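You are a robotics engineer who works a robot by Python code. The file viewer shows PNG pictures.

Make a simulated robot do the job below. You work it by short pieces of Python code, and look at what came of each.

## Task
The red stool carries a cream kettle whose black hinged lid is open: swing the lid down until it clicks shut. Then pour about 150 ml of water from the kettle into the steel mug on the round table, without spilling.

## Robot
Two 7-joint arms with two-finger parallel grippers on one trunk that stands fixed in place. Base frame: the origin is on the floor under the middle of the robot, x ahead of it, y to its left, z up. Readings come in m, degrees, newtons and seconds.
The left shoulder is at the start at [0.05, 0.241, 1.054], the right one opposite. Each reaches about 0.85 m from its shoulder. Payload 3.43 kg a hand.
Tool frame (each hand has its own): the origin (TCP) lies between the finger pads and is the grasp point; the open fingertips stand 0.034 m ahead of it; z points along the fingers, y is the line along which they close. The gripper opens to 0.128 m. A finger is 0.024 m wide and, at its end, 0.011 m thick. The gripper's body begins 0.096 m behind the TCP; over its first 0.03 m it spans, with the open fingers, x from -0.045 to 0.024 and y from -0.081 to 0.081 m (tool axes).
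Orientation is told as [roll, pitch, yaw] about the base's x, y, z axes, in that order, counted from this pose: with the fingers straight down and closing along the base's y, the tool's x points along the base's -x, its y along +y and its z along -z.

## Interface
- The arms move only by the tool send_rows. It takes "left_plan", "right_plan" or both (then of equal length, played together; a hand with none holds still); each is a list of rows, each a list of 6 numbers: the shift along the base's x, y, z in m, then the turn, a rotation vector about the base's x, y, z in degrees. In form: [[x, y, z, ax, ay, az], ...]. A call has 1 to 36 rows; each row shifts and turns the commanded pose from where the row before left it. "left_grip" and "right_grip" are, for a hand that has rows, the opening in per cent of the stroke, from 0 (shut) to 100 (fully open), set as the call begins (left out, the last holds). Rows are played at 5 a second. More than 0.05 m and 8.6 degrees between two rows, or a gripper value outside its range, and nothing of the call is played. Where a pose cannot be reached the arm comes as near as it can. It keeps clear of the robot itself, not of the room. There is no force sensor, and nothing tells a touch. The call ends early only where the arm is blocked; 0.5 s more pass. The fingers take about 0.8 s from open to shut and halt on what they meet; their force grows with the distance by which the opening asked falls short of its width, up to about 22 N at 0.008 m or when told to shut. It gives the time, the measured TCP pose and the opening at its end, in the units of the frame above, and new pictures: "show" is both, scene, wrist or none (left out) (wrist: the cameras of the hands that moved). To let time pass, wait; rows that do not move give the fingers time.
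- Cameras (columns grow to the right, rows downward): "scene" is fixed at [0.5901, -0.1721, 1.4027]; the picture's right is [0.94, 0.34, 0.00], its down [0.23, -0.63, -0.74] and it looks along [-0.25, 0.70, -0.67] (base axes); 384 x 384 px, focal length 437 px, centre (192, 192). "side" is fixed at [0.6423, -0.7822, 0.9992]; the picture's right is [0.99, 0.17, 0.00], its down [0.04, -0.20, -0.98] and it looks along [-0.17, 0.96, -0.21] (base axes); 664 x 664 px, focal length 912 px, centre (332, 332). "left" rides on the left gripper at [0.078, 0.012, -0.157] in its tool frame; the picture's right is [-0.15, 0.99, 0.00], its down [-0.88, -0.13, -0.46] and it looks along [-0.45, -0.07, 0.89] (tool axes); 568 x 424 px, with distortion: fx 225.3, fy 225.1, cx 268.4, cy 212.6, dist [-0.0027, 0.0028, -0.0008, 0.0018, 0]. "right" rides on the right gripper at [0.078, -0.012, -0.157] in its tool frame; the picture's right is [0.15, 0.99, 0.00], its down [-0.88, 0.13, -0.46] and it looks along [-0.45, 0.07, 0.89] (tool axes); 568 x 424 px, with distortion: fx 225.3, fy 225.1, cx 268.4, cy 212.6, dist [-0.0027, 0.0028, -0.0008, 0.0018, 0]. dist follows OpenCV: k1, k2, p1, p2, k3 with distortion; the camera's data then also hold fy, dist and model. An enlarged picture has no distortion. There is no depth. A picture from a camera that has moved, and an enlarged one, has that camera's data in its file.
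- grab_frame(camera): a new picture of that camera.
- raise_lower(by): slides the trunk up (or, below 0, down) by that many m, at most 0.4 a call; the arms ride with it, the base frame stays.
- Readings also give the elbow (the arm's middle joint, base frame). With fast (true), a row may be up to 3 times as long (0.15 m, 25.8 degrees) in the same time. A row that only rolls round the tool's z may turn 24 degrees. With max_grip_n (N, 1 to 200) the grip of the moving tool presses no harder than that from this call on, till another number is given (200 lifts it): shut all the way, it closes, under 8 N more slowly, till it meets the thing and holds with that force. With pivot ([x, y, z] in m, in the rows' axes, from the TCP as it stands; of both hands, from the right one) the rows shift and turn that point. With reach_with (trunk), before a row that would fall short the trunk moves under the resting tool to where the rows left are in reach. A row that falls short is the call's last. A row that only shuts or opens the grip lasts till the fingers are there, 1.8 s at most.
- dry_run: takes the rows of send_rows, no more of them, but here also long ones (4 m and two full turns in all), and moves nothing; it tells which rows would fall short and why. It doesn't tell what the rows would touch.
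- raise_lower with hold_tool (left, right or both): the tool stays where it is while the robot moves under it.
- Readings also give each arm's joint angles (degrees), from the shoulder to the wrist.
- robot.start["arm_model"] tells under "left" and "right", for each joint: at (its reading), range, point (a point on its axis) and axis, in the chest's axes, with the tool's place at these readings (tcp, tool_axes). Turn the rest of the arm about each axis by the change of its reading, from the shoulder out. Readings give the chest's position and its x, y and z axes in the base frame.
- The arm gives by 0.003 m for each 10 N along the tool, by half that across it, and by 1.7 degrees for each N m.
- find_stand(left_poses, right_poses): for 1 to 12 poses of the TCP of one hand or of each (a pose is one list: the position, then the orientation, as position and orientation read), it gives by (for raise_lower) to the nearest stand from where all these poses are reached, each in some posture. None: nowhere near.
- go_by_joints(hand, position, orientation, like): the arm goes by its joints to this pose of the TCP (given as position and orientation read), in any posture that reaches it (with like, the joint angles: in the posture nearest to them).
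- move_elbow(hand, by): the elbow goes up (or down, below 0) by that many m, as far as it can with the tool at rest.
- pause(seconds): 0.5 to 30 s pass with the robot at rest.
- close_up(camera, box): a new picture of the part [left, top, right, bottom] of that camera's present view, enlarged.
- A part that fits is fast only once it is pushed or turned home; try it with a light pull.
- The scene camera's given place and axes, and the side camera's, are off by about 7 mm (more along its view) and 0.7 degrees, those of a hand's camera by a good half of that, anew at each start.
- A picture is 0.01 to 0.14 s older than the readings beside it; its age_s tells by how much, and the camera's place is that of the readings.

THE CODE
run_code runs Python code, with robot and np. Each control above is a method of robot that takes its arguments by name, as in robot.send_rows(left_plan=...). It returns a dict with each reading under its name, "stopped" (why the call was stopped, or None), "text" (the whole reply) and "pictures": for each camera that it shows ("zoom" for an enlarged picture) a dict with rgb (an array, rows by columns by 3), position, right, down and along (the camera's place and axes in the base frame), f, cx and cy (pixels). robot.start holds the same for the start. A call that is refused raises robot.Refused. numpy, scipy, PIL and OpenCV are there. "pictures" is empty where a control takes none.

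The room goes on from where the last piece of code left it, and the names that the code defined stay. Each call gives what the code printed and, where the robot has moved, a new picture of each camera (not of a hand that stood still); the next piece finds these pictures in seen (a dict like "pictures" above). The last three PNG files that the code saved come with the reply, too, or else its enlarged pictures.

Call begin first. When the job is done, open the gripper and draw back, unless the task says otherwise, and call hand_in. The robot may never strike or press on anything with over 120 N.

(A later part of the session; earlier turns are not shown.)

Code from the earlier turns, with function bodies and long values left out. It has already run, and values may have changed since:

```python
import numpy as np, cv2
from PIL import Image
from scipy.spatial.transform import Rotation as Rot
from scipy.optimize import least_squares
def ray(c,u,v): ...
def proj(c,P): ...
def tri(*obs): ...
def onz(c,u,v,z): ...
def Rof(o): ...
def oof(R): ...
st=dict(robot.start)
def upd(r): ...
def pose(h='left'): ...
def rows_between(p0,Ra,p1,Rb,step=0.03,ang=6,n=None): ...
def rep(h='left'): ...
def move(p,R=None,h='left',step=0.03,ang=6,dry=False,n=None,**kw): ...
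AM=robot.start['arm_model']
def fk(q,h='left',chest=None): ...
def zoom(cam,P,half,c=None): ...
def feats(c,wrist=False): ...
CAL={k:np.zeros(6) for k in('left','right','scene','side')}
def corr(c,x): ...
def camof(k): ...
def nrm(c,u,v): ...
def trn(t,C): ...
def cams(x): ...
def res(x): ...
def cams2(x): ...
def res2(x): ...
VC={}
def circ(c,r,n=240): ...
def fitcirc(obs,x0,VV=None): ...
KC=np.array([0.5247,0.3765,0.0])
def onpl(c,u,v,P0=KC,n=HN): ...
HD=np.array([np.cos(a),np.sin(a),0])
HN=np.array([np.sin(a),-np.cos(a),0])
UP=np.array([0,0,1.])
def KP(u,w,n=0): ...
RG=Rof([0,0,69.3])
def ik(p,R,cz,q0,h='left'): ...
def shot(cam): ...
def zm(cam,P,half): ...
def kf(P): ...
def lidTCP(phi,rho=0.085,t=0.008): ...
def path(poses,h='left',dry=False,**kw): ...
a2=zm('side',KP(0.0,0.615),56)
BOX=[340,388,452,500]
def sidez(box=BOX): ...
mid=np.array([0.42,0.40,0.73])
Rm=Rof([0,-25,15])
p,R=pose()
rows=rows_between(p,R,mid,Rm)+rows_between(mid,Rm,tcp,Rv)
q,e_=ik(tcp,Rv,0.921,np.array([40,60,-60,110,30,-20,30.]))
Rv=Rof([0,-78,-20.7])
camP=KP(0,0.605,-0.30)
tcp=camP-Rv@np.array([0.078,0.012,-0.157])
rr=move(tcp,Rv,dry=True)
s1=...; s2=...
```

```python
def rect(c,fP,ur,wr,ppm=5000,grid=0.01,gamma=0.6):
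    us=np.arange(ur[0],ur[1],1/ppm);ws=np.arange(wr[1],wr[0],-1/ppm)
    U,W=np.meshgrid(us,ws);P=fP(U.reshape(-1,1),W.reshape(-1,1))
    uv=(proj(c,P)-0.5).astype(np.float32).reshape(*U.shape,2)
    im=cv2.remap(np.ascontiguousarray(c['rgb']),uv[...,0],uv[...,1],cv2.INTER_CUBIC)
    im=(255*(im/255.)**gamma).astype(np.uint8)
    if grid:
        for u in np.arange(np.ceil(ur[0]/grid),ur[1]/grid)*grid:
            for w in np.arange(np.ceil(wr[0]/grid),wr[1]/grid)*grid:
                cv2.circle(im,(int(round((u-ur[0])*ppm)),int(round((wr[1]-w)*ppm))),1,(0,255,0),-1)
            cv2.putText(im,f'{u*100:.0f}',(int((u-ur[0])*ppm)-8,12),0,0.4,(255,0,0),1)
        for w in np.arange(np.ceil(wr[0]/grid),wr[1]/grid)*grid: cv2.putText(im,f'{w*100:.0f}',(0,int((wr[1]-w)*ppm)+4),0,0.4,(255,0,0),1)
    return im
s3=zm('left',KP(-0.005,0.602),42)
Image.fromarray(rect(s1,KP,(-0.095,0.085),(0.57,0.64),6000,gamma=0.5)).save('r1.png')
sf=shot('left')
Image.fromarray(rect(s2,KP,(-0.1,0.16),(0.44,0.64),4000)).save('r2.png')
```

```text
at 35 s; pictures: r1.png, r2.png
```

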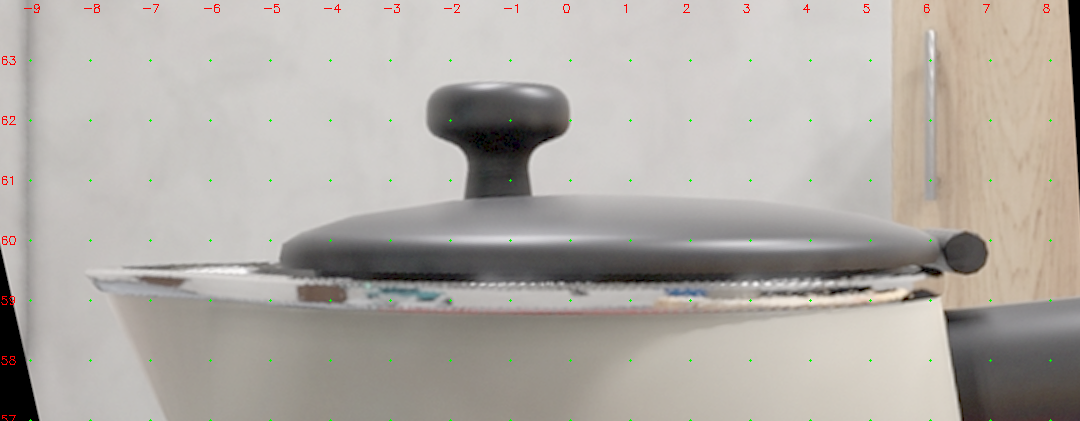

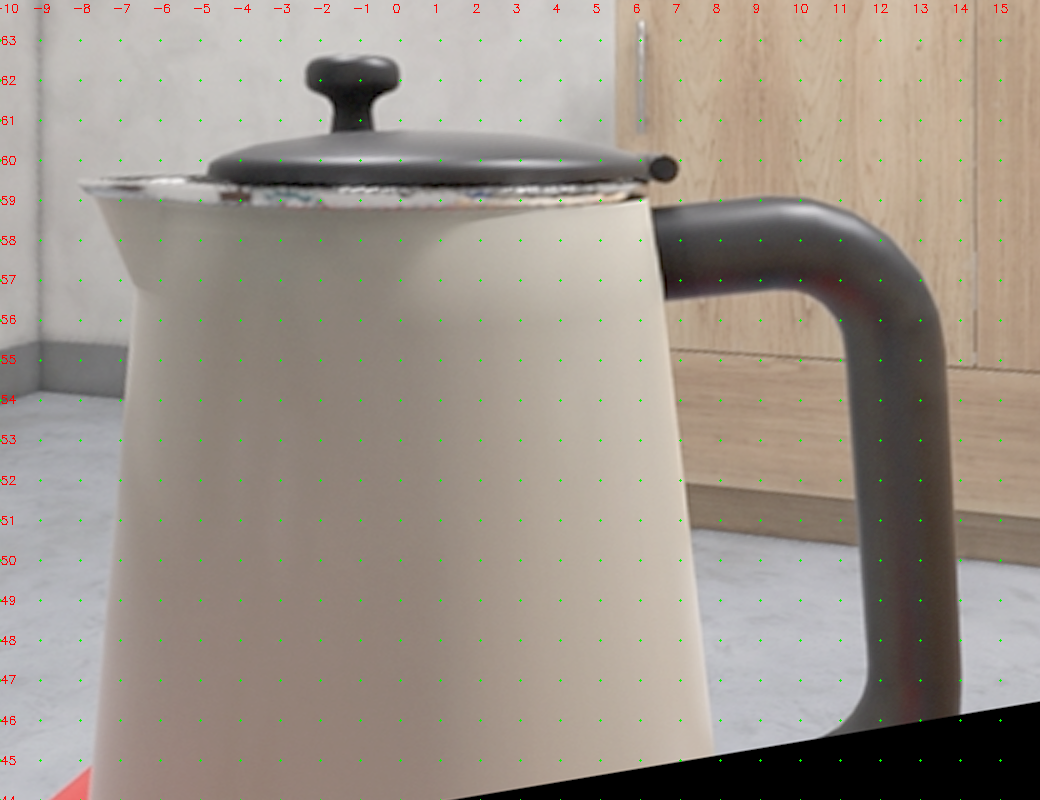

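```python
MUG=np.array([0.3478,0.7203,0.669])
def Kax(a,th):
    a,th=np.radians([a,th]);U=np.array([np.cos(a),np.sin(a),0]);N=np.array([np.sin(a),-np.cos(a),0])
    return np.c_[np.cos(th)*U+np.sin(th)*UP,np.cos(th)*UP-np.sin(th)*U,N]   # columns u,w,n
K0=Kax(69.3,0);print(np.linalg.det(K0))
SP=np.array([-0.080,0.595,0])   # spout tip in kettle coords
g=np.radians(3.7)
zt=np.sin(g)*HD-np.cos(g)*UP; yt=RG[:,1]; RGR=np.c_[np.cross(yt,zt),yt,zt]; PGR=KP(0.124,0.508,0.001)
print(oof(RGR),PGR)
Rrel=K0.T@RGR; prel=kf(PGR)
def toolfor(S,a,th):
    K=Kax(a,th);return np.array(S)+K@(prel-SP),K@Rrel
for cz in (0.88,0.95,1.05,1.15):
  for af in (10,-15):
    q=np.array([70,44,-67,41,74,-85,64.]);out=[]
    seq=[(KP(-0.08,0.595),69.3,0),(KP(-0.08,0.72),69.3,10),((0.40,0.42,0.76),40,35),((0.37,0.55,0.76),af+10,50),((0.36,0.72,0.74),af,60),((0.355,0.72,0.70),af,75),((0.355,0.72,0.70),af,90)]
    print('cz',cz,'af',af)
    for S,a_,th in seq:
        p,R=toolfor(S,a_,th);q,e_=ik(p,R,cz,q);print('   ',q,e_,fk(q,chest=[0,0,cz])[2][3].round(2))
```

```text
1.0
[-6.36110936e-15 -3.70000000e+00  6.93000000e+01] [0.56946632 0.49214158 0.508     ]
cz 0.88 af 10
    [ 67.  44. -68.  43.  72. -80.  67.] 0.0 [0.27 0.44 0.79]
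    [ 81.  51. -69.  61.  64. -96.  75.] 0.0 [0.26 0.47 0.85]
    [ 88.  69. -66.  86.  56. -88.  51.] 0.0 [0.18 0.52 0.88]
    [ 87.  84. -64.  88.  68. -63.  24.] 0.0 [0.1  0.55 0.89]
    [ 83.  86. -60.  57. 101. -50. -27.] 0.0 [0.09 0.55 0.89]
    [ 91. 102. -83.  75. 130. -26. -43.] 0.0 [0.   0.55 0.88]
    [ 119.  113. -103.   84.  143.  -21.  -63.] 0.0 [-0.04  0.53  0.83]
cz 0.88 af -15
    [ 67.  44. -68.  43.  72. -80.  67.] 0.0 [0.27 0.44 0.79]
    [ 81.  51. -69.  61.  64. -96.  75.] 0.0 [0.26 0.47 0.85]
    [ 88.  69. -66.  86.  56. -88.  51.] 0.0 [0.18 0.52 0.88]
    [ 84.  84. -62.  89.  90. -59.  -1.] 0.0 [0.1  0.55 0.88]
    [ 81.  83. -54.  51. 120. -67. -52.] 0.0 [0.11 0.55 0.88]
    [ 81.  97. -74.  60. 159. -54. -73.] 0.0 [0.03 0.55 0.89]
    [ 123.  105. -107.   63.  164.  -57.  -81.] 0.0 [0.   0.55 0.84]
cz 0.95 af 10
    [ 63.  36. -68.  27.  72. -71.  60.] 0.0 [0.29 0.41 0.84]
    [ 73.  51. -69.  60.  64. -88.  77.] 0.0 [0.25 0.47 0.9 ]
    [ 78.  71. -67.  89.  54. -79.  56.] 0.0 [0.17 0.53 0.93]
    [ 77.  88. -67.  92.  65. -51.  31.] 0.0 [0.08 0.55 0.95]
    [ 74.  89. -67.  60. 116. -37. -33.] 0.0 [0.08 0.55 0.95]
    [ 101.  102. -103.   75.  151.  -19.  -65.] 0.0 [0.01 0.55 0.94]
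    [ 129.  117. -118.   83.  157.  -20.  -83.] 0.0 [-0.04  0.53  0.86]
cz 0.95 af -15
    [ 63.  36. -68.  27.  72. -71.  60.] 0.0 [0.29 0.41 0.84]
    [ 73.  51. -69.  60.  64. -88.  77.] 0.0 [0.25 0.47 0.9 ]
    [ 78.  71. -67.  89.  54. -79.  56.] 0.0 [0.17 0.53 0.93]
    [ 76.  88. -66.  92.  91. -46.  -1.] 0.0 [0.08 0.55 0.95]
    [ 70.  87. -62.  54. 137. -57. -62.] 0.0 [0.09 0.55 0.95]
    [ 117.   98. -117.   61.  164.  -52.  -83.] 0.0 [0.03 0.55 0.93]
    [ 140.  109. -126.   62.  164.  -58.  -88.] 0.0 [0.   0.54 0.88]
cz 1.05 af 10
    [ 56.  24. -52.   8.  60. -54.  50.] 21.3 [0.3  0.35 0.9 ]
    [ 58.  44. -55.  52.  52. -81.  73.] 0.0 [0.25 0.44 0.94]
    [ 55.  69. -55.  88.  45. -70.  61.] 0.0 [0.16 0.52 0.99]
    [ 51.  88. -58.  92.  55. -36.  42.] 0.0 [0.08 0.55 1.04]
    [ 10.  70.  11.  59.  95. -40. -38.] 0.0 [0.09 0.53 0.95]
    [ -6.  54.  40.  69.  99. -38. -54.] 0.0 [0.05 0.5  0.88]
    [ -6.  41.  55.  76. 107. -43. -71.] 0.0 [0.04 0.46 0.83]
cz 1.05 af -15
    [ 56.  24. -52.   8.  60. -54.  50.] 21.3 [0.3  0.35 0.9 ]
    [ 58.  44. -55.  52.  52. -81.  73.] 0.0 [0.25 0.44 0.94]
    [ 55.  69. -55.  88.  45. -70.  61.] 0.0 [0.16 0.52 0.99]
    [ 49.  88. -56.  92.  89. -29.  -2.] 0.0 [0.08 0.55 1.04]
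    [ 28.  82. -31.  53. 148. -50. -76.] 0.0 [0.09 0.55 1.01]
    [-12.  71.  20.  54. 150. -55. -88.] 0.0 [0.05 0.54 0.95]
    [-16.  62.  36.  53. 155. -64. -96.] 0.0 [0.03 0.52 0.92]
cz 1.15 af 10
    [ 46.  22. -48.   8.  57. -37.  52.] 62.3 [0.27 0.34 0.96]
    [ 55.  32. -54.  29.  49. -65.  66.] 0.0 [0.28 0.39 1.  ]
    [ 45.  64. -56.  82.  37. -59.  66.] 0.0 [0.16 0.51 1.05]
    [ 39.  82. -59.  85.  38. -25.  58.] 0.0 [0.1  0.55 1.11]
    [ 51.  79. -80.  48.   7.  22.  86.] 0.0 [0.11 0.54 1.1 ]
    [ 32.  83. -77.  56.  66.  37.  35.] 0.0 [0.08 0.55 1.1 ]
    [ 23.  86. -81.  61.  87.  60.  22.] 0.0 [0.07 0.55 1.11]
cz 1.15 af -15
    [ 46.  22. -48.   8.  57. -37.  52.] 62.3 [0.27 0.34 0.96]
    [ 55.  32. -54.  29.  49. -65.  66.] 0.0 [0.28 0.39 1.  ]
    [ 45.  64. -56.  82.  37. -59.  66.] 0.0 [0.16 0.51 1.05]
    [ 32.  81. -51.  86.  88. -17.  -5.] 0.0 [0.09 0.54 1.1 ]
    [ 21.  65.  -7.  41. 127. -56. -82.] 0.0 [0.12 0.52 1.03]
    [  8.  59.  11.  36. 139. -64. -99.] 0.0 [0.09 0.51 1.  ]
    [   5.   57.   22.   29.  148.  -77. -108.] 0.0 [0.08 0.51 0.99]
at 35 s; pictures: none, as the robot has not moved
```

```python
r=move([0.385,0.415,0.70],Rof([0,-60,-12]),step=0.015,ang=4)
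r=move([0.42,0.40,0.76],Rof([0,-25,15]),step=0.02,ang=4,left_grip=42)
rr=move(KP(0.115,0.70,0.001),RGR,dry=True)
```

```text
t 36.5 left [0.3838 0.4171 0.7008] [-0.4, -59.9, -11.6] gap 0.1279 q [-48.8, 40.3, 48.3, 133.7, 72.5, -43.6, -14.0] elb [-0.1113, 0.4525, 0.765] chest [0.0008, -0.0003, 0.9237] stopped None
t 39.2 left [0.4211 0.3986 0.7593] [0.0, -25.0, 14.9] gap 0.0542 q [-31.6, 94.3, 40.3, 127.0, 77.5, -80.3, 55.8] elb [0.0812, 0.5504, 0.9469] chest [0.0008, -0.0002, 0.9237] stopped None
every row is in reach
at 39 s; pictures: scene, left, side
```

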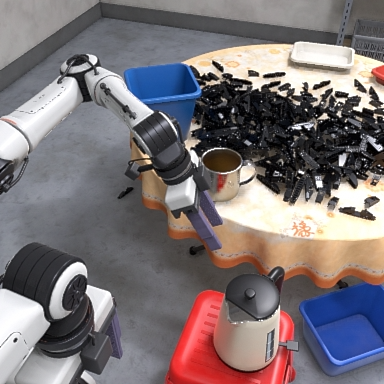

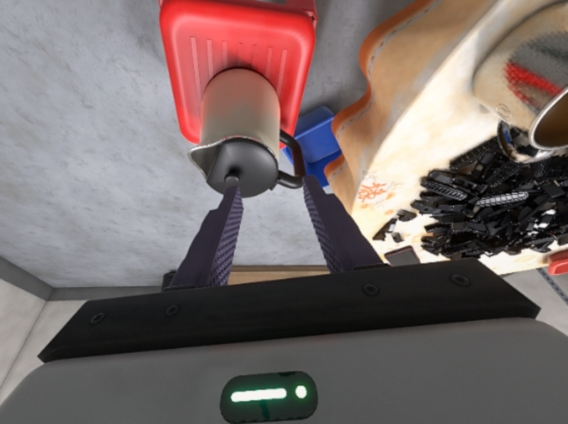

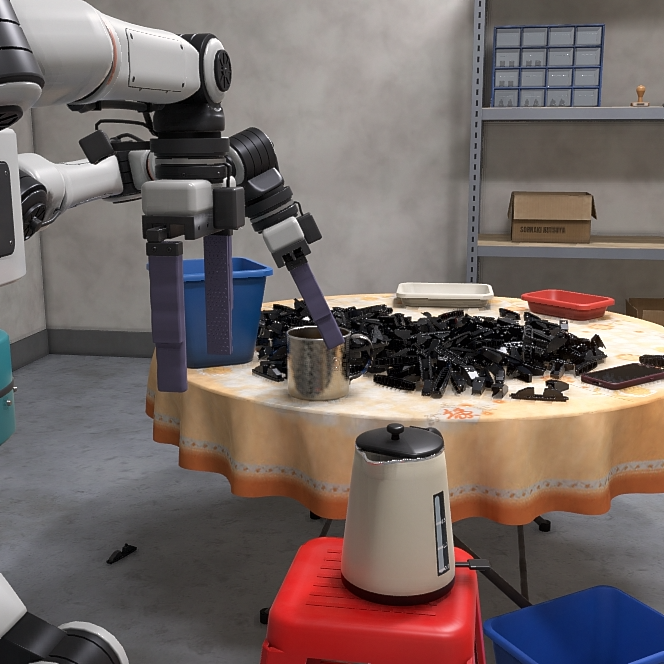

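```python
r=move(KP(0.115,0.70,0.001),RGR,step=0.02,ang=5)
g1=zm('left',KP(0.10,0.57),70)
CT=np.array([0.078,-0.012,-0.157])
def viewopt(cz,q0,xpref):
    lo,hi=np.array(AM['right']['range']).T;lo=lo+6;hi=hi-6;lo[3]=20
    tgt=MUG-[0,0,0.05]
    def f(q):
        P,Q,pts=fk(q,'right',[0,0,cz]);c=P+Q@CT;d=tgt-c;d/=np.linalg.norm(d);dt=Q.T@d
        el=np.degrees(np.arcsin(-d[2]))
        return np.r_[(75-el)/10,(dt-np.array([0.05,0,1.0]))*8,(c[0]-xpref)*5,0.001*(q-q0)]
    s=least_squares(f,np.clip(q0,lo+1,hi-1),bounds=(lo,hi));P,Q,pts=fk(s.x,'right',[0,0,cz]);c=P+Q@CT;d=tgt-c
    print(cz,s.x.round(0),'cam',c.round(3),'el',np.degrees(np.arctan2(-d[2],np.hypot(*d[:2]))).round(1),'dist',np.linalg.norm(d).round(2),'tcp',P.round(3),oof(Q).round(0),'elb',pts[3].round(2))
    return s.x,P,Q
for cz in (0.92,1.0,1.08): viewopt(cz,np.array(st['right_joint angles']),0.35)
print(st['right_joint angles'])
```

```text
t 42.0 left [0.5654 0.4833 0.699 ] [0.0, -3.4, 69.6] gap 0.0542 q [-67.2, 135.2, 42.7, 54.8, 118.3, -74.5, 69.6] elb [0.2665, 0.4504, 0.9995] chest [0.0006, -0.0006, 0.9237] stopped None
0.92 [156. -17. -90.  38. -24.  88.  10.] cam [0.272 0.21  1.334] el 54.2 dist 0.88 tcp [0.263 0.235 1.16 ] [ -12.   32. -118.] elb [ 0.17 -0.13  1.18]
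1.0 [154. -17. -90.  41. -25.  88.  10.] cam [0.28  0.216 1.394] el 56.7 dist 0.93 tcp [0.269 0.233 1.219] [ -11.   30. -118.] elb [ 0.18 -0.13  1.26]
1.08 [152. -17. -90.  43. -27.  88.  10.] cam [0.288 0.221 1.455] el 59.0 dist 0.98 tcp [0.274 0.231 1.28 ] [ -10.   27. -117.] elb [ 0.19 -0.13  1.34]
[113.4, 12.7, -91.4, 98.6, -66.9, 90.2, -94.2]
at 42 s; pictures: scene, left, side, 092_zoom.png
```

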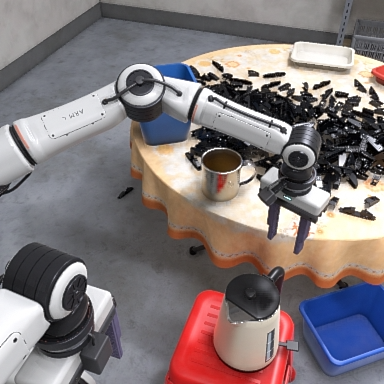

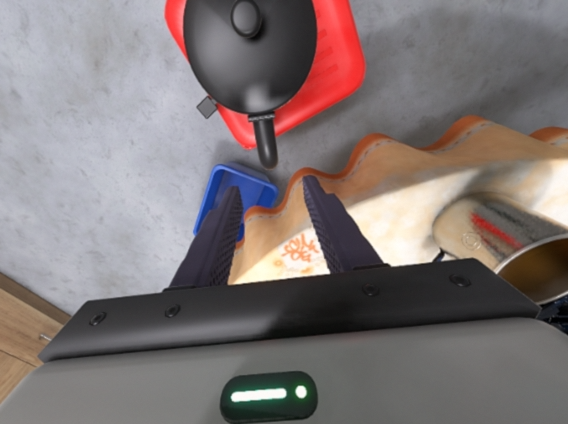

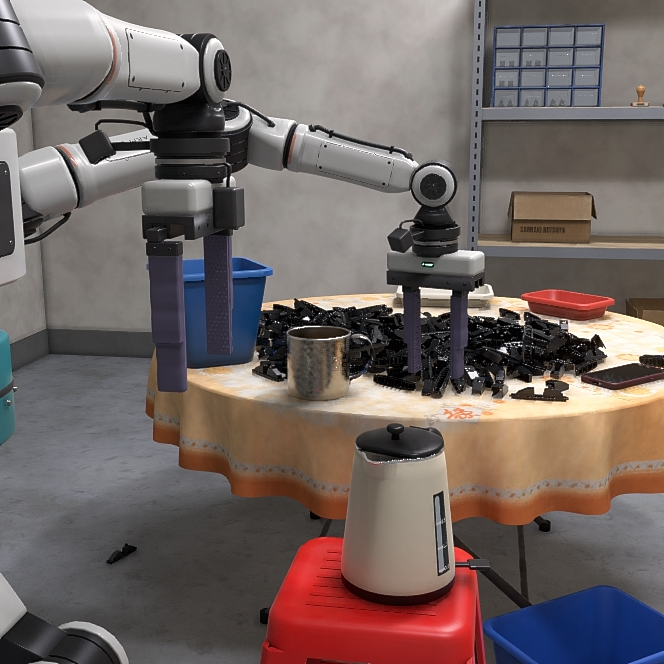

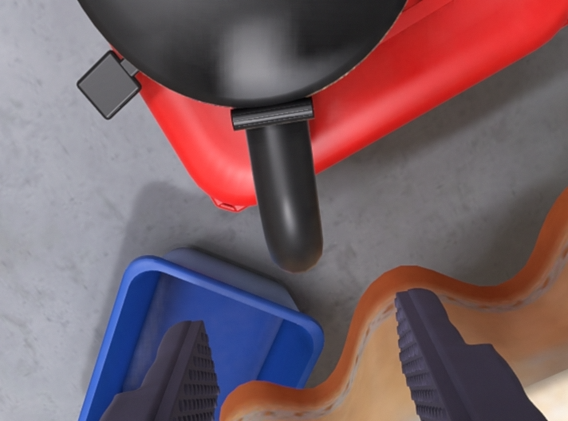

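```python
print('handle',kf(onz(g1,280,135,0.58)),kf(onz(g1,295,245,0.565)),kf(onz(g1,272,116,0.598)))
r=move([0.42,0.40,0.80],Rof([0,-20,20]),step=0.025,ang=6)
p,R=pose();qq,e_=ik(p,R,0.924,np.array([70,85,-62,125,72,-85,56.]));print(qq,e_)
r=upd(robot.go_by_joints(hand='left',position=list(map(float,p)),orientation=list(map(float,oof(R))),like=list(map(float,qq))));rep()
def viewopt2(cz,q0,cp):
    lo,hi=np.array(AM['right']['range']).T;lo=lo+5;hi=hi-5;lo[3]=20
    tgt=MUG-[0,0,0.05]
    def f(q):
        P,Q,pts=fk(q,'right',[0,0,cz]);c=P+Q@CT;d=tgt-c;d/=np.linalg.norm(d);dt=Q.T@d
        return np.r_[(dt-np.array([0.0,0,1.0]))*2,(c-cp)*np.array([10,20,20]),0.001*(q-q0)]
    s=least_squares(f,np.clip(q0,lo+1,hi-1),bounds=(lo,hi));P,Q,pts=fk(s.x,'right',[0,0,cz]);c=P+Q@CT;d=tgt-c
    print(cz,s.x.round(0),'cam',c.round(3),'el',np.degrees(np.arctan2(-d[2],np.hypot(*d[:2]))).round(1),'dist',np.linalg.norm(d).round(2),'tcp',P.round(3),oof(Q).round(0),'elb',pts[3].round(2),'dt',(Q.T@d/np.linalg.norm(d)).round(2))
    return s.x,P,Q
for cp in ([0.33,0.30,1.13],[0.33,0.27,1.20]): qr,Pr,Qr=viewopt2(0.95,np.array(st['right_joint angles']),np.array(cp))
```

```text
handle [ 0.0697  0.58   -0.    ] [0.1172 0.565  0.0009] [0.0604 0.598  0.0012]
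t 44.1 left [0.4196 0.4003 0.8013] [-0.1, -20.9, 19.6] gap 0.0542 q [-19.0, 103.2, 32.3, 121.3, 89.9, -82.8, 57.8] elb [0.093, 0.54, 0.9981] chest [-0.0004, -0.0002, 0.9229] stopped None
[ 78.  81. -57. 122.  81. -98.  57.] 0.0
t 47.6 left [0.4193 0.4004 0.8019] [-0.3, -20.9, 20.0] gap 0.0542 q [71.5, 80.7, -50.2, 121.6, 80.7, -98.8, 56.8] elb [0.1172, 0.5458, 0.9177] chest [-0.0005, 0.0012, 0.9252] stopped None
0.95 [125. -18. -90.  69. -56.  50.  12.] cam [0.324 0.283 1.129] el 49.4 dist 0.67 tcp [0.324 0.33  0.959] [  -9.   41. -107.] elb [ 0.29 -0.13  1.12] dt [-0.02  0.    1.  ]
0.95 [133. -18. -89.  57. -43.  63.  -4.] cam [0.329 0.269 1.2  ] el 52.1 dist 0.74 tcp [0.336 0.304 1.028] [ -4.  38. -99.] elb [ 0.26 -0.13  1.15] dt [-0. -0.  1.]
at 48 s; pictures: scene, left, side
```

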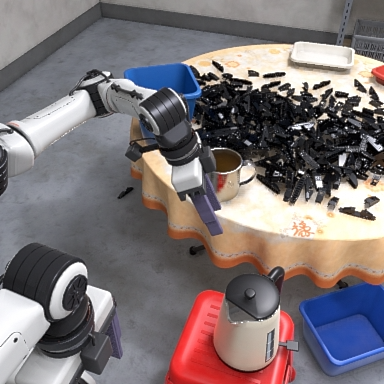

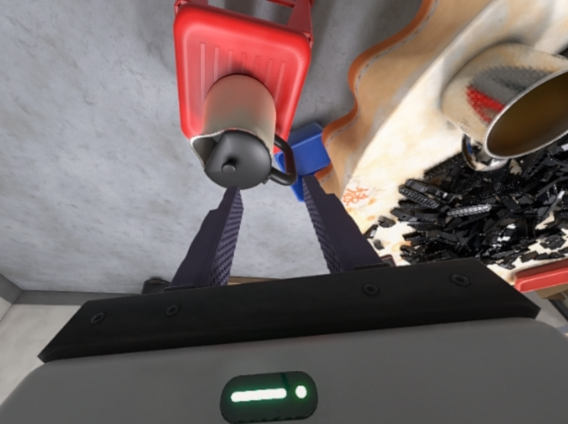

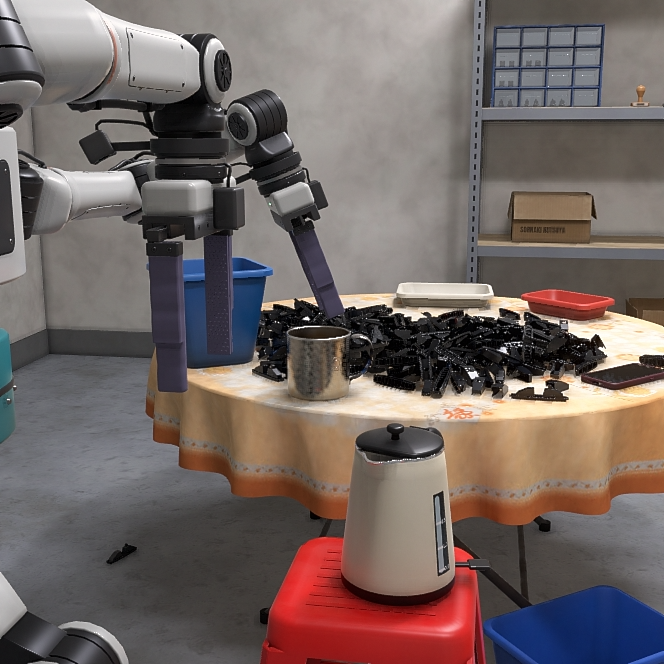

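```python
r=move(PGR-0.16*zt,RGR,step=0.025,ang=5,left_grip=40)
r=upd(robot.raise_lower(by=-0.035,hold_tool='left'));rep()
r=move(PGR-0.09*zt,RGR,step=0.015)
g2=zm('left',KP(0.10,0.57),70)
g3=zm('scene',KP(0.10,0.57),50)
```

```text
t 50.3 left [0.5671 0.4834 0.6673] [0.1, -3.5, 69.0] gap 0.0517 q [74.9, 48.8, -62.8, 54.6, 69.4, -95.8, 71.1] elb [0.2655, 0.4647, 0.8736] chest [-0.0002, -0.0001, 0.9203] stopped None
t 51.4 left [0.5653 0.4824 0.6683] [0.1, -3.6, 69.0] gap 0.0517 q [77.7, 48.9, -61.9, 55.1, 68.9, -99.3, 70.9] elb [0.2612, 0.465, 0.8554] chest [0.0, 0.0001, 0.893] stopped None
t 52.8 left [0.5672 0.487  0.5975] [0.1, -3.6, 69.0] gap 0.0517 q [70.3, 47.6, -61.6, 52.0, 67.9, -91.1, 69.5] elb [0.2615, 0.4559, 0.8257] chest [0.0, 0.0001, 0.893] stopped None
at 53 s; pictures: scene, right, left, side, 101_zoom.png, 103_zoom.png
```

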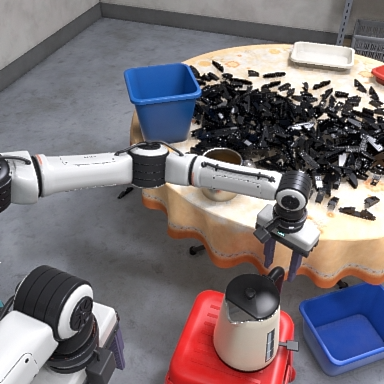

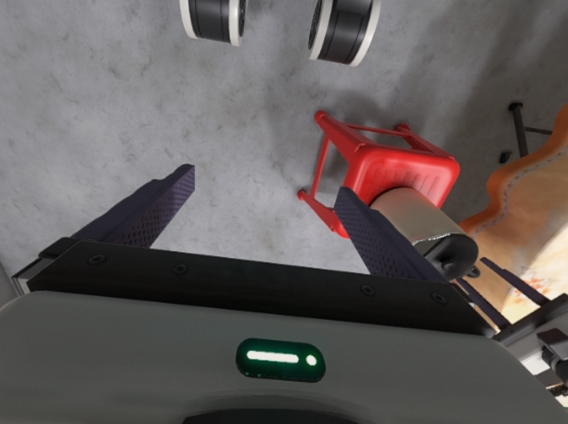

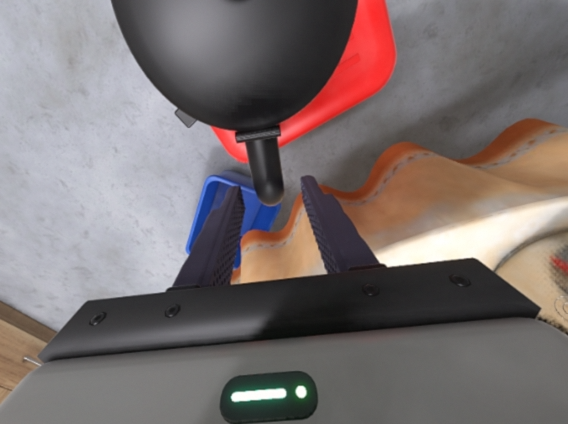

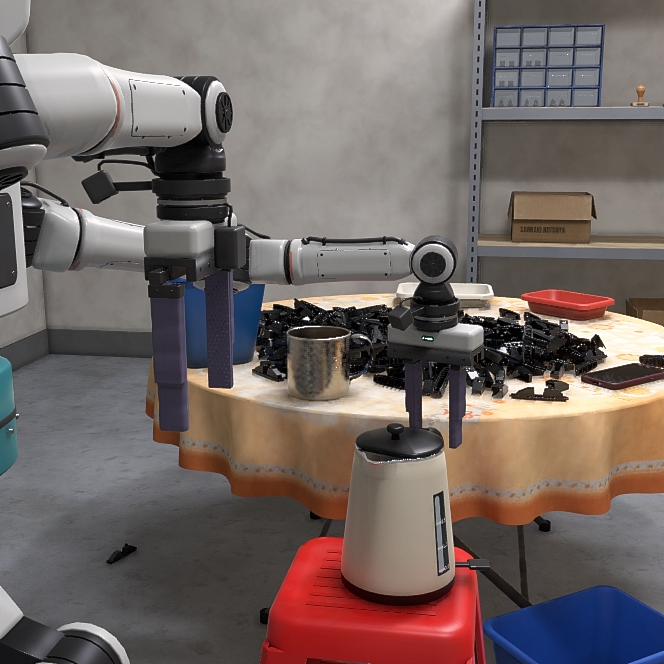

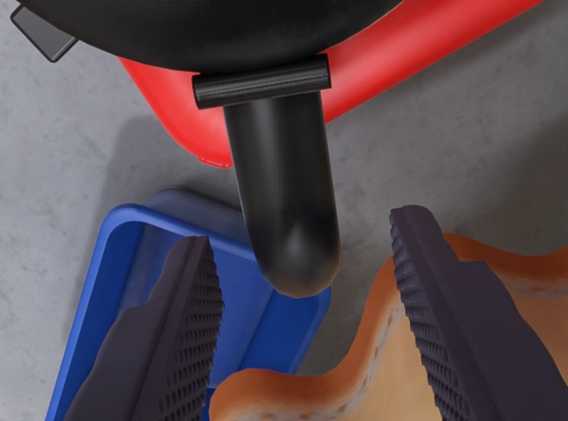

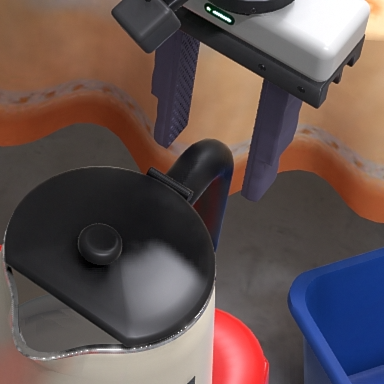

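```python
for uv,z in [((224,108),0.578),((322,95),0.578),((250,250),0.57),((340,240),0.57)]:
    P=onz(g2,*uv,z);p,R=pose();print(kf(P),(R.T@(P-p)).round(4))
r=move(PGR-0.04*zt,RGR,step=0.012)
r=move(PGR,RGR,step=0.008)
print(kf(pose()[0]))
g2=zm('left',KP(0.11,0.55),110)
g3=zm('scene',KP(0.10,0.56),50)
```

```text
[0.068  0.578  0.0129] [ 0.0514 -0.0125  0.0163]
[ 0.0688  0.578  -0.0111] [0.0508 0.0115 0.0164]
[0.1101 0.57   0.0149] [ 0.01   -0.0142  0.0269]
[ 0.1111  0.57   -0.0109] [0.009  0.0115 0.027 ]
t 54.1 left [0.5688 0.4904 0.5468] [-0.2, -3.9, 69.4] gap 0.0517 q [65.9, 45.4, -61.3, 47.7, 66.9, -85.0, 68.3] elb [0.2602, 0.4502, 0.8061] chest [0.0, 0.0001, 0.893] stopped None
t 55.6 left [0.5691 0.4916 0.5083] [0.1, -3.4, 69.4] gap 0.0517 q [63.6, 41.8, -61.1, 40.6, 66.3, -80.6, 65.1] elb [0.2727, 0.4338, 0.7931] chest [0.0, 0.0001, 0.893] stopped None
[0.1234 0.5083 0.0008]
at 56 s; pictures: scene, left, side, 108_zoom.png, 110_zoom.png
```

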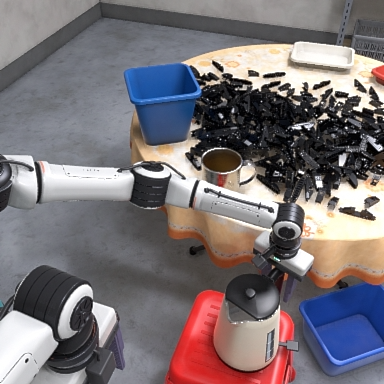

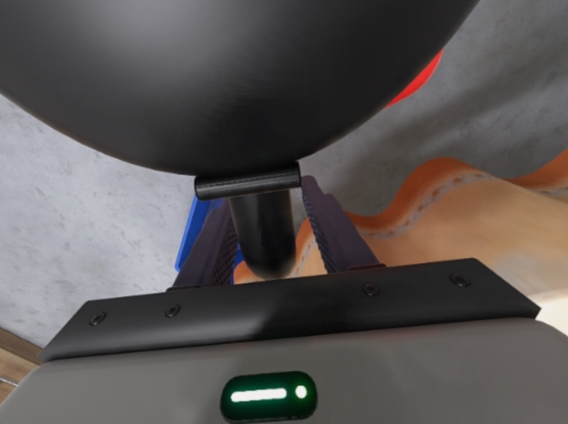

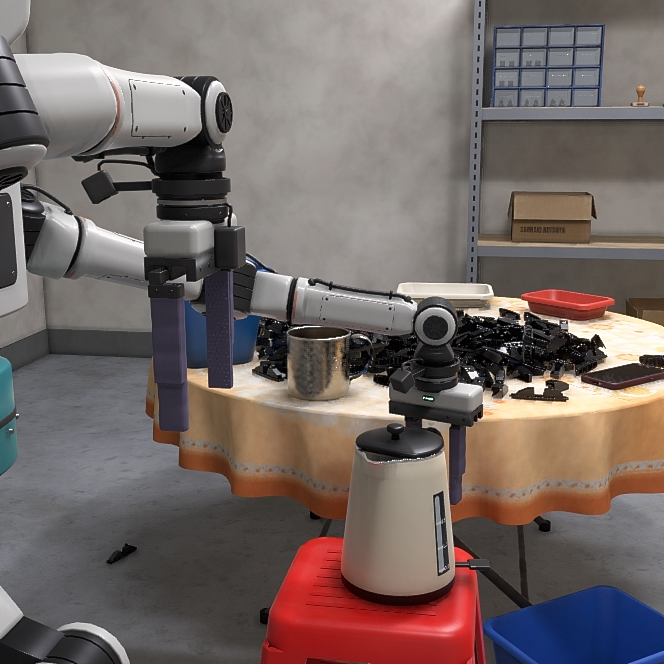

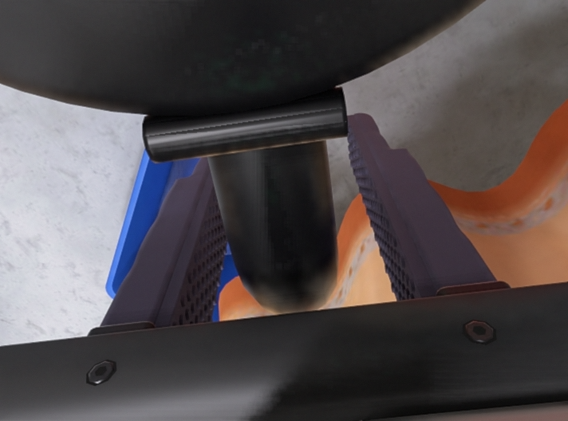

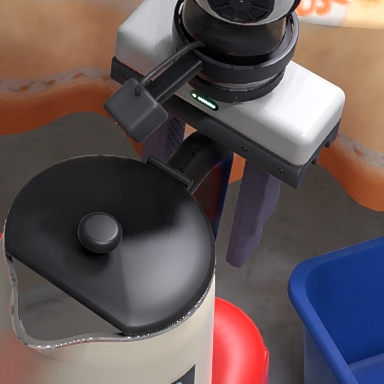

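```python
r=upd(robot.send_rows(left_plan=[[0]*6]*2,left_grip=22));rep()
r=upd(robot.send_rows(left_plan=[[0]*6]*5,left_grip=0));rep()
PG0,RG0=pose()
HB=[170,130,340,290]
def hz(): return robot.close_up(camera='left',box=HB)['pictures']['zoom']
KB=[310,390,530,610]
h0=hz();k0=sidez(KB)
r=upd(robot.send_rows(left_plan=[[0,0,0.003,0,0,0]]*7));rep()
h1=hz();k1=sidez(KB)
Image.fromarray(np.hstack([h0['rgb'],h1['rgb']])).save('h.png')
Image.fromarray(np.hstack([k0['rgb'],k1['rgb']])).save('k.png')
```

```text
t 56.5 left [0.5691 0.4914 0.5083] [0.0, -3.5, 69.4] gap 0.0283 q [63.6, 41.8, -61.1, 40.5, 66.3, -80.7, 65.1] elb [0.2727, 0.4338, 0.7931] chest [0.0, 0.0001, 0.893] stopped None
t 58.1 left [0.5692 0.4915 0.5083] [0.1, -3.5, 69.5] gap 0.0239 q [63.6, 41.8, -61.1, 40.6, 66.3, -80.6, 65.1] elb [0.2727, 0.4338, 0.7931] chest [0.0, 0.0001, 0.893] stopped None
t 60.0 left [0.5699 0.4919 0.5299] [0.2, -4.3, 69.5] gap 0.0239 q [64.6, 43.8, -60.8, 45.0, 65.6, -83.3, 67.3] elb [0.2693, 0.4441, 0.8025] chest [0.0004, 0.0004, 0.893] stopped None
at 60 s; pictures: scene, left, side, h.png, k.png
```

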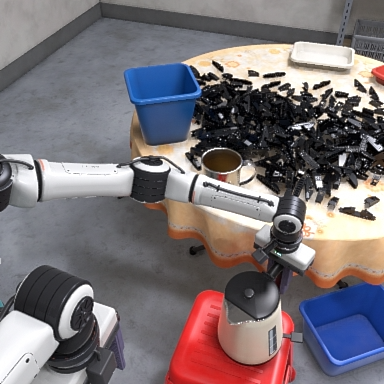

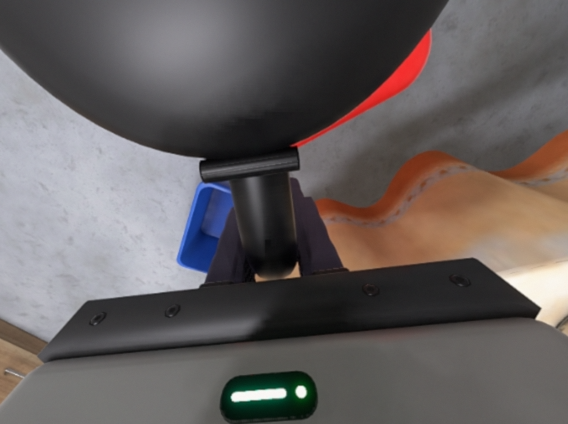

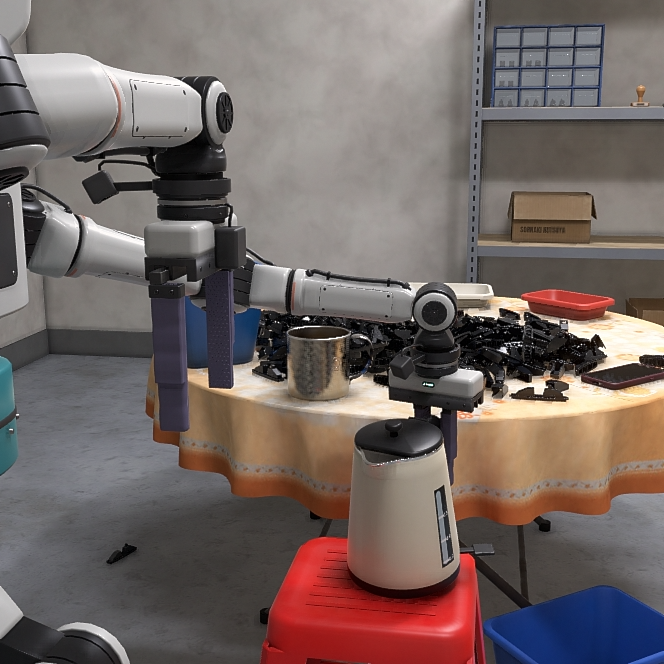

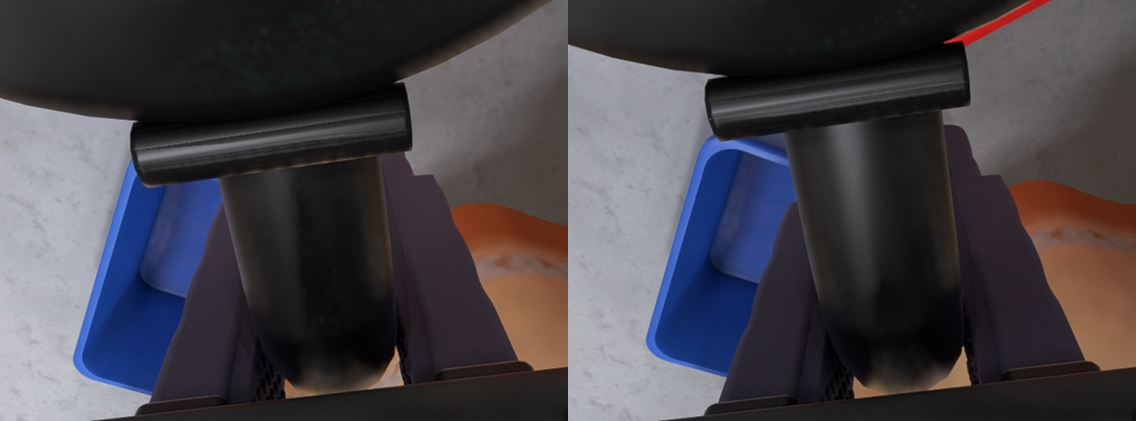

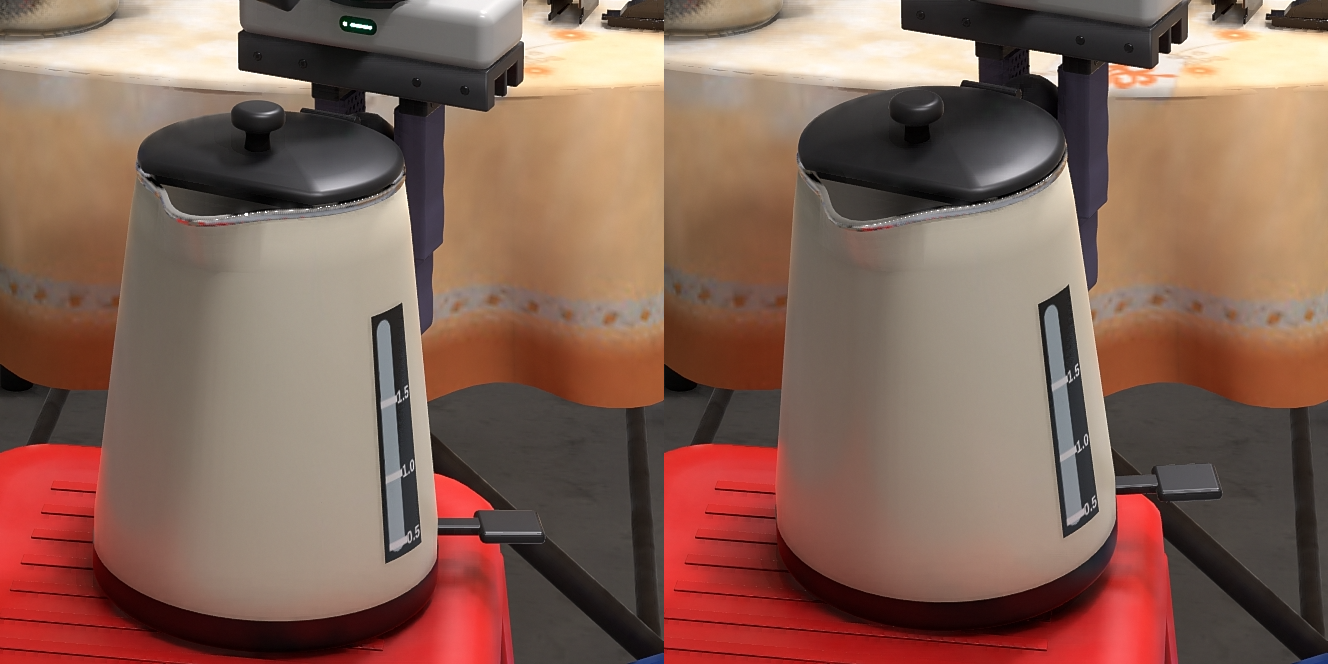

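```python
def oncone(c,u,v):
    o,d=ray(c,u,v);ts=np.arange(0.5,2,0.0001);P=o+ts[:,None]*d
    r=np.hypot(P[:,0]-KC[0],P[:,1]-KC[1])-(0.0615+(0.59-P[:,2])*0.094)
    return P[np.argmax(r<0)]
F0={'g_tl':(372,317),'g_tr':(402,303),'g_bl':(386,563),'g_br':(421,548),'knob':(258,106),'spout':(192,222),'sw':(511,518)}
F1={'g_tl':(1038-664,301),'g_tr':(1068-664,285),'g_bl':(1063-664,538),'g_br':(1098-664,521),'knob':(916-664,96),'spout':(857-664,228),'sw':(1188-664,472)}
FP={k:kf(oncone(k0,*F0[k])) for k in F0 if k[:2]=='g_'}
FP['knob']=kf(onz(k0,*F0['knob'],0.6265));FP['spout']=kf(onz(k0,*F0['spout'],0.595));FP['sw']=kf(onz(k0,*F0['sw'],0.4267))
print(FP)
def kpose(x): # tilt, du, dw, dn, roll, yaw about TCP
    K=Rot.from_rotvec(np.radians(x[0]*HN+x[4]*HD+x[5]*UP)).as_matrix()@K0
    return lambda q:PG0+x[1]*HD+x[2]*UP+x[3]*HN+K@(np.array(q)-kf(PG0))
def f(x):
    T=kpose(x);return np.r_[np.concatenate([proj(k1,T(FP[k]))[0]-F1[k] for k in F1]),x[1]/0.003,x[4]/1,x[5]/1]
s=least_squares(f,np.zeros(6));print(s.x.round(4),s.fun.round(1));T=kpose(s.x)
print('front edge',kf(T([-0.077,0.403,0])),'rear edge',kf(T([0.077,0.403,0])))
for q in ([63.6,41.8,-61.1,40.6,66.3,-80.6,65.1],st['left_joint angles']):
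    P,Q,_=fk(q);print(P.round(4),oof(Q).round(2))
```

```text
{'g_tl': array([-0.0233,  0.5453,  0.0614]), 'g_tr': array([-0.0016,  0.545 ,  0.0657]), 'g_bl': array([-0.0257,  0.4345,  0.0716]), 'g_br': array([0.0012, 0.4311, 0.0764]), 'knob': array([-1.170e-02,  6.265e-01, -4.000e-04]), 'spout': array([-0.0787,  0.595 ,  0.0032]), 'sw': array([0.0572, 0.4267, 0.0964])}
[ 6.4142e+00  3.0000e-04  2.4100e-02 -0.0000e+00  3.6300e-01  9.1200e-01] [ 1.9  2.7  1.3 -0.5  1.1  0.1  0.3 -4.1 -0.5  0.1 -2.4 -0.9 -1.6  2.6
  0.1  0.4  0.9]
front edge [-0.0636  0.4054  0.0023] rear edge [ 8.940e-02  4.226e-01 -1.000e-04]
[0.5706 0.4915 0.5095] [ 5.000e-02 -3.430e+00  6.933e+01]
[0.5702 0.492  0.5311] [ 0.17 -4.24 69.4 ]
at 60 s; pictures: none, as the robot has not moved
```

```python
sc1=zm('scene',KP(0.02,0.52),62)
# interior model
def router(w): return 0.0615+(0.59-w)*0.094
dx=0.0015
uu,ww,nn=np.meshgrid(np.arange(-0.085,0.08,dx),np.arange(0.405,0.595,dx)+dx/2,np.arange(-0.08,0.08,dx)+dx/2,indexing='ij')
ang=np.arctan2(nn,-uu)
rr_=router(ww)-0.0025+0.017*np.clip((ww-0.567)/0.028,0,1)*np.exp(-(ang/0.33)**2)
ins=np.hypot(uu,nn)<rr_
UU,WW=uu[ins],ww[ins]
def retained(th,floor):
    t=np.radians(th);h=UU*np.sin(t)+WW*np.cos(t);m=(h<(-0.076*np.sin(t)+0.595*np.cos(t)))&(WW>floor)
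    return m.sum()*dx**3*1e6,UU[m].mean(),WW[m].mean()
for fl in (0.41,0.422):
    print('floor',fl,'V0',((WW<0.451)&(WW>fl)).sum()*dx**3*1e6)
    print([(th,)+tuple(np.round(retained(th,fl),3)) for th in (65,70,74,78,82,86,90)])
def kdraw(c,T,name,s=2):
    im=cv2.resize(np.ascontiguousarray(c['rgb']),None,fx=s,fy=s,interpolation=cv2.INTER_CUBIC)
    t=np.linspace(0,2*np.pi,50)
    pts=[[r*np.cos(a),w,r*np.sin(a)] for w,r in((0.595,0.061),(0.403,0.077),(0.6265,0.008)) for a in t]+[[-0.08,0.595,0]]+list(FP.values())
    for p in proj(c,np.array([T(q) for q in pts])):cv2.circle(im,tuple((s*p).astype(int)),1,(0,255,0),-1)
    Image.fromarray(im).save(name)
kdraw(sc1,T,'k.png')
```

```text
floor 0.41 V0 722.530125
code30:14: RuntimeWarning: Mean of empty slice.
  return m.sum()*dx**3*1e6,UU[m].mean(),WW[m].mean()
numpy/_core/_methods.py:144: RuntimeWarning: invalid value encountered in scalar divide
  ret = ret.dtype.type(ret / rcount)
[(65, np.float64(680.511), np.float64(-0.036), np.float64(0.454)), (70, np.float64(466.455), np.float64(-0.044), np.float64(0.452)), (74, np.float64(318.161), np.float64(-0.05), np.float64(0.449)), (78, np.float64(191.737), np.float64(-0.056), np.float64(0.446)), (82, np.float64(91.503), np.float64(-0.062), np.float64(0.441)), (86, np.float64(23.5), np.float64(-0.068), np.float64(0.432)), (90, np.float64(0.0), np.float64(nan), np.float64(nan))]
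floor 0.422 V0 508.18725
[(65, np.float64(559.187), np.float64(-0.038), np.float64(0.463)), (70, np.float64(378.324), np.float64(-0.045), np.float64(0.46)), (74, np.float64(254.414), np.float64(-0.051), np.float64(0.458)), (78, np.float64(150.188), np.float64(-0.057), np.float64(0.455)), (82, np.float64(68.58), np.float64(-0.062), np.float64(0.45)), (86, np.float64(15.387), np.float64(-0.068), np.float64(0.441)), (90, np.float64(0.0), np.float64(nan), np.float64(nan))]
at 60 s; pictures: k.png
```

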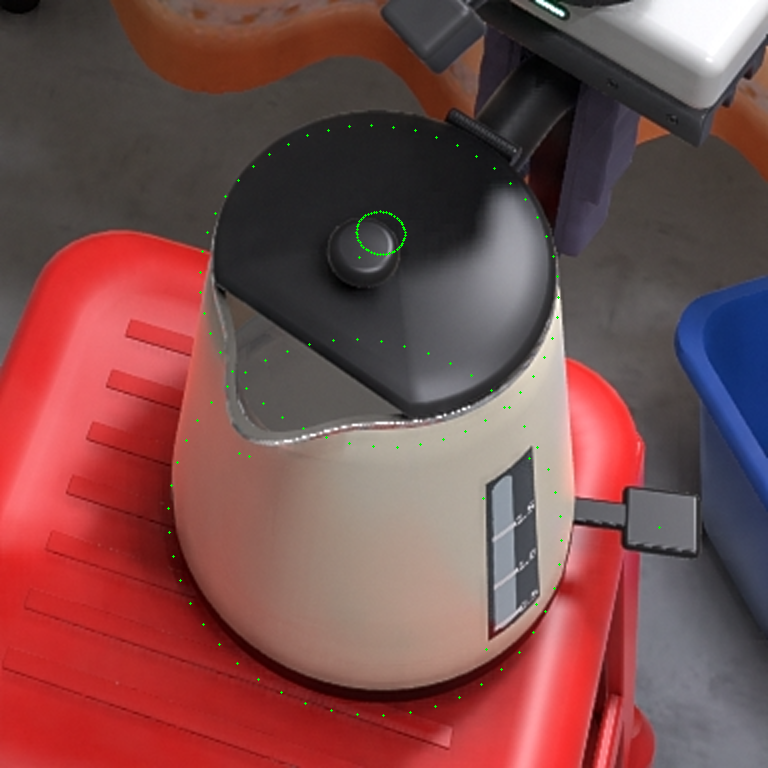

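```python
for k,uv in dict(g_tl=(235.5,259.5),g_tr=(254,243),g_bl=(230,331),g_br=(249,314),sw=(298,287),spout=(140,231)).items():
    P,e_=tri((k0,*F0[k]),(VC['Z2'],*uv));print(k,kf(P),e_,FP[k]);FP[k]=kf(P)
G1={'spout':(129,220),'knob':(182,123.5),'sw':(330.5,259.5),'g_tl':(243.5,242.5),'g_tr':(265.5,224),'g_bl':(245,320),'g_br':(269.5,300.5)}
def fitK(obs,x0=np.zeros(6)):
    def f(x):
        T=kpose(x);return np.concatenate([(proj(c,T(FP[k]))[0]-F[k])/c['f']*1200 for c,F in obs for k in F])
    s=least_squares(f,x0);print('tilt,du,dw,dn,roll,yaw',s.x.round(4),'rms mm',s.fun.std().round(2));return s.x,kpose(s.x)
xk,T=fitK([(k1,F1),(sc1,G1)])
E=T([-0.076,0.403,0]);print('front edge',kf(E))
```

```text
g_tl [-0.0235  0.5454  0.0617] [0.0002, 0.0002] [-0.0233  0.5453  0.0614]
g_tr [0.0009 0.5439 0.0647] [0.0002, 0.0002] [-0.0016  0.545   0.0657]
g_bl [-0.0265  0.4351  0.0724] [0.0004, 0.0004] [-0.0257  0.4345  0.0716]
g_br [0.0009 0.4313 0.0764] [0.0001, 0.0001] [0.0012 0.4311 0.0764]
sw [0.0566 0.4269 0.0963] [0.0003, 0.0003] [0.0572 0.4267 0.0964]
spout [-0.0795  0.595   0.0013] [0.0021, 0.0021] [-0.0787  0.595   0.0032]
tilt,du,dw,dn,roll,yaw [ 5.7789e+00  5.7000e-03  1.9900e-02 -2.8000e-03  2.0560e-01  1.3001e+00] rms mm 1.35
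front edge [-0.0587  0.4034  0.0012]
at 60 s; pictures: none, as the robot has not moved
```

```python
p,R=pose()
rows=[list(map(float,np.r_[0,0,0,-HN*5.7/8]))]*8
r=upd(robot.send_rows(left_plan=rows,pivot=list(map(float,E-p))));rep()
k2=sidez(KB);h2=hz()
r=upd(robot.send_rows(left_plan=[[0]*6]*3,left_grip=24));rep()
r=upd(robot.send_rows(left_plan=[[0]*6]*3,left_grip=36));rep()
k3=sidez(KB);sc3=zm('scene',KP(0.02,0.52),62);h3=hz()
Image.fromarray(np.hstack([k2['rgb'],k3['rgb']])).save('k.png')
Image.fromarray(np.hstack([h2['rgb'],h3['rgb']])).save('h.png')
kdraw(sc3,lambda q:KP(q[0]+0.017,q[1],q[2]),'k2.png')
```

```text
t 62.3 left [0.5756 0.5023 0.5105] [0.2, 2.0, 69.1] gap 0.0239 q [70.6, 34.6, -63.3, 19.1, 71.7, -81.3, 51.4] elb [0.3024, 0.4022, 0.8064] chest [-0.0002, 0.0002, 0.8869] stopped None
t 63.4 left [0.5741 0.5023 0.511 ] [0.2, 2.1, 69.2] gap 0.0308 q [70.3, 34.9, -63.1, 19.8, 71.8, -81.4, 51.8] elb [0.3025, 0.4044, 0.8041] chest [-0.0006, -0.0001, 0.8869] stopped None
t 64.6 left [0.574  0.5023 0.5109] [0.2, 2.1, 69.2] gap 0.0462 q [70.3, 34.9, -63.1, 19.8, 71.8, -81.4, 51.8] elb [0.3025, 0.4044, 0.8041] chest [-0.0006, -0.0001, 0.8869] stopped None
at 65 s; pictures: scene, left, side, k.png, h.png, k2.png
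```

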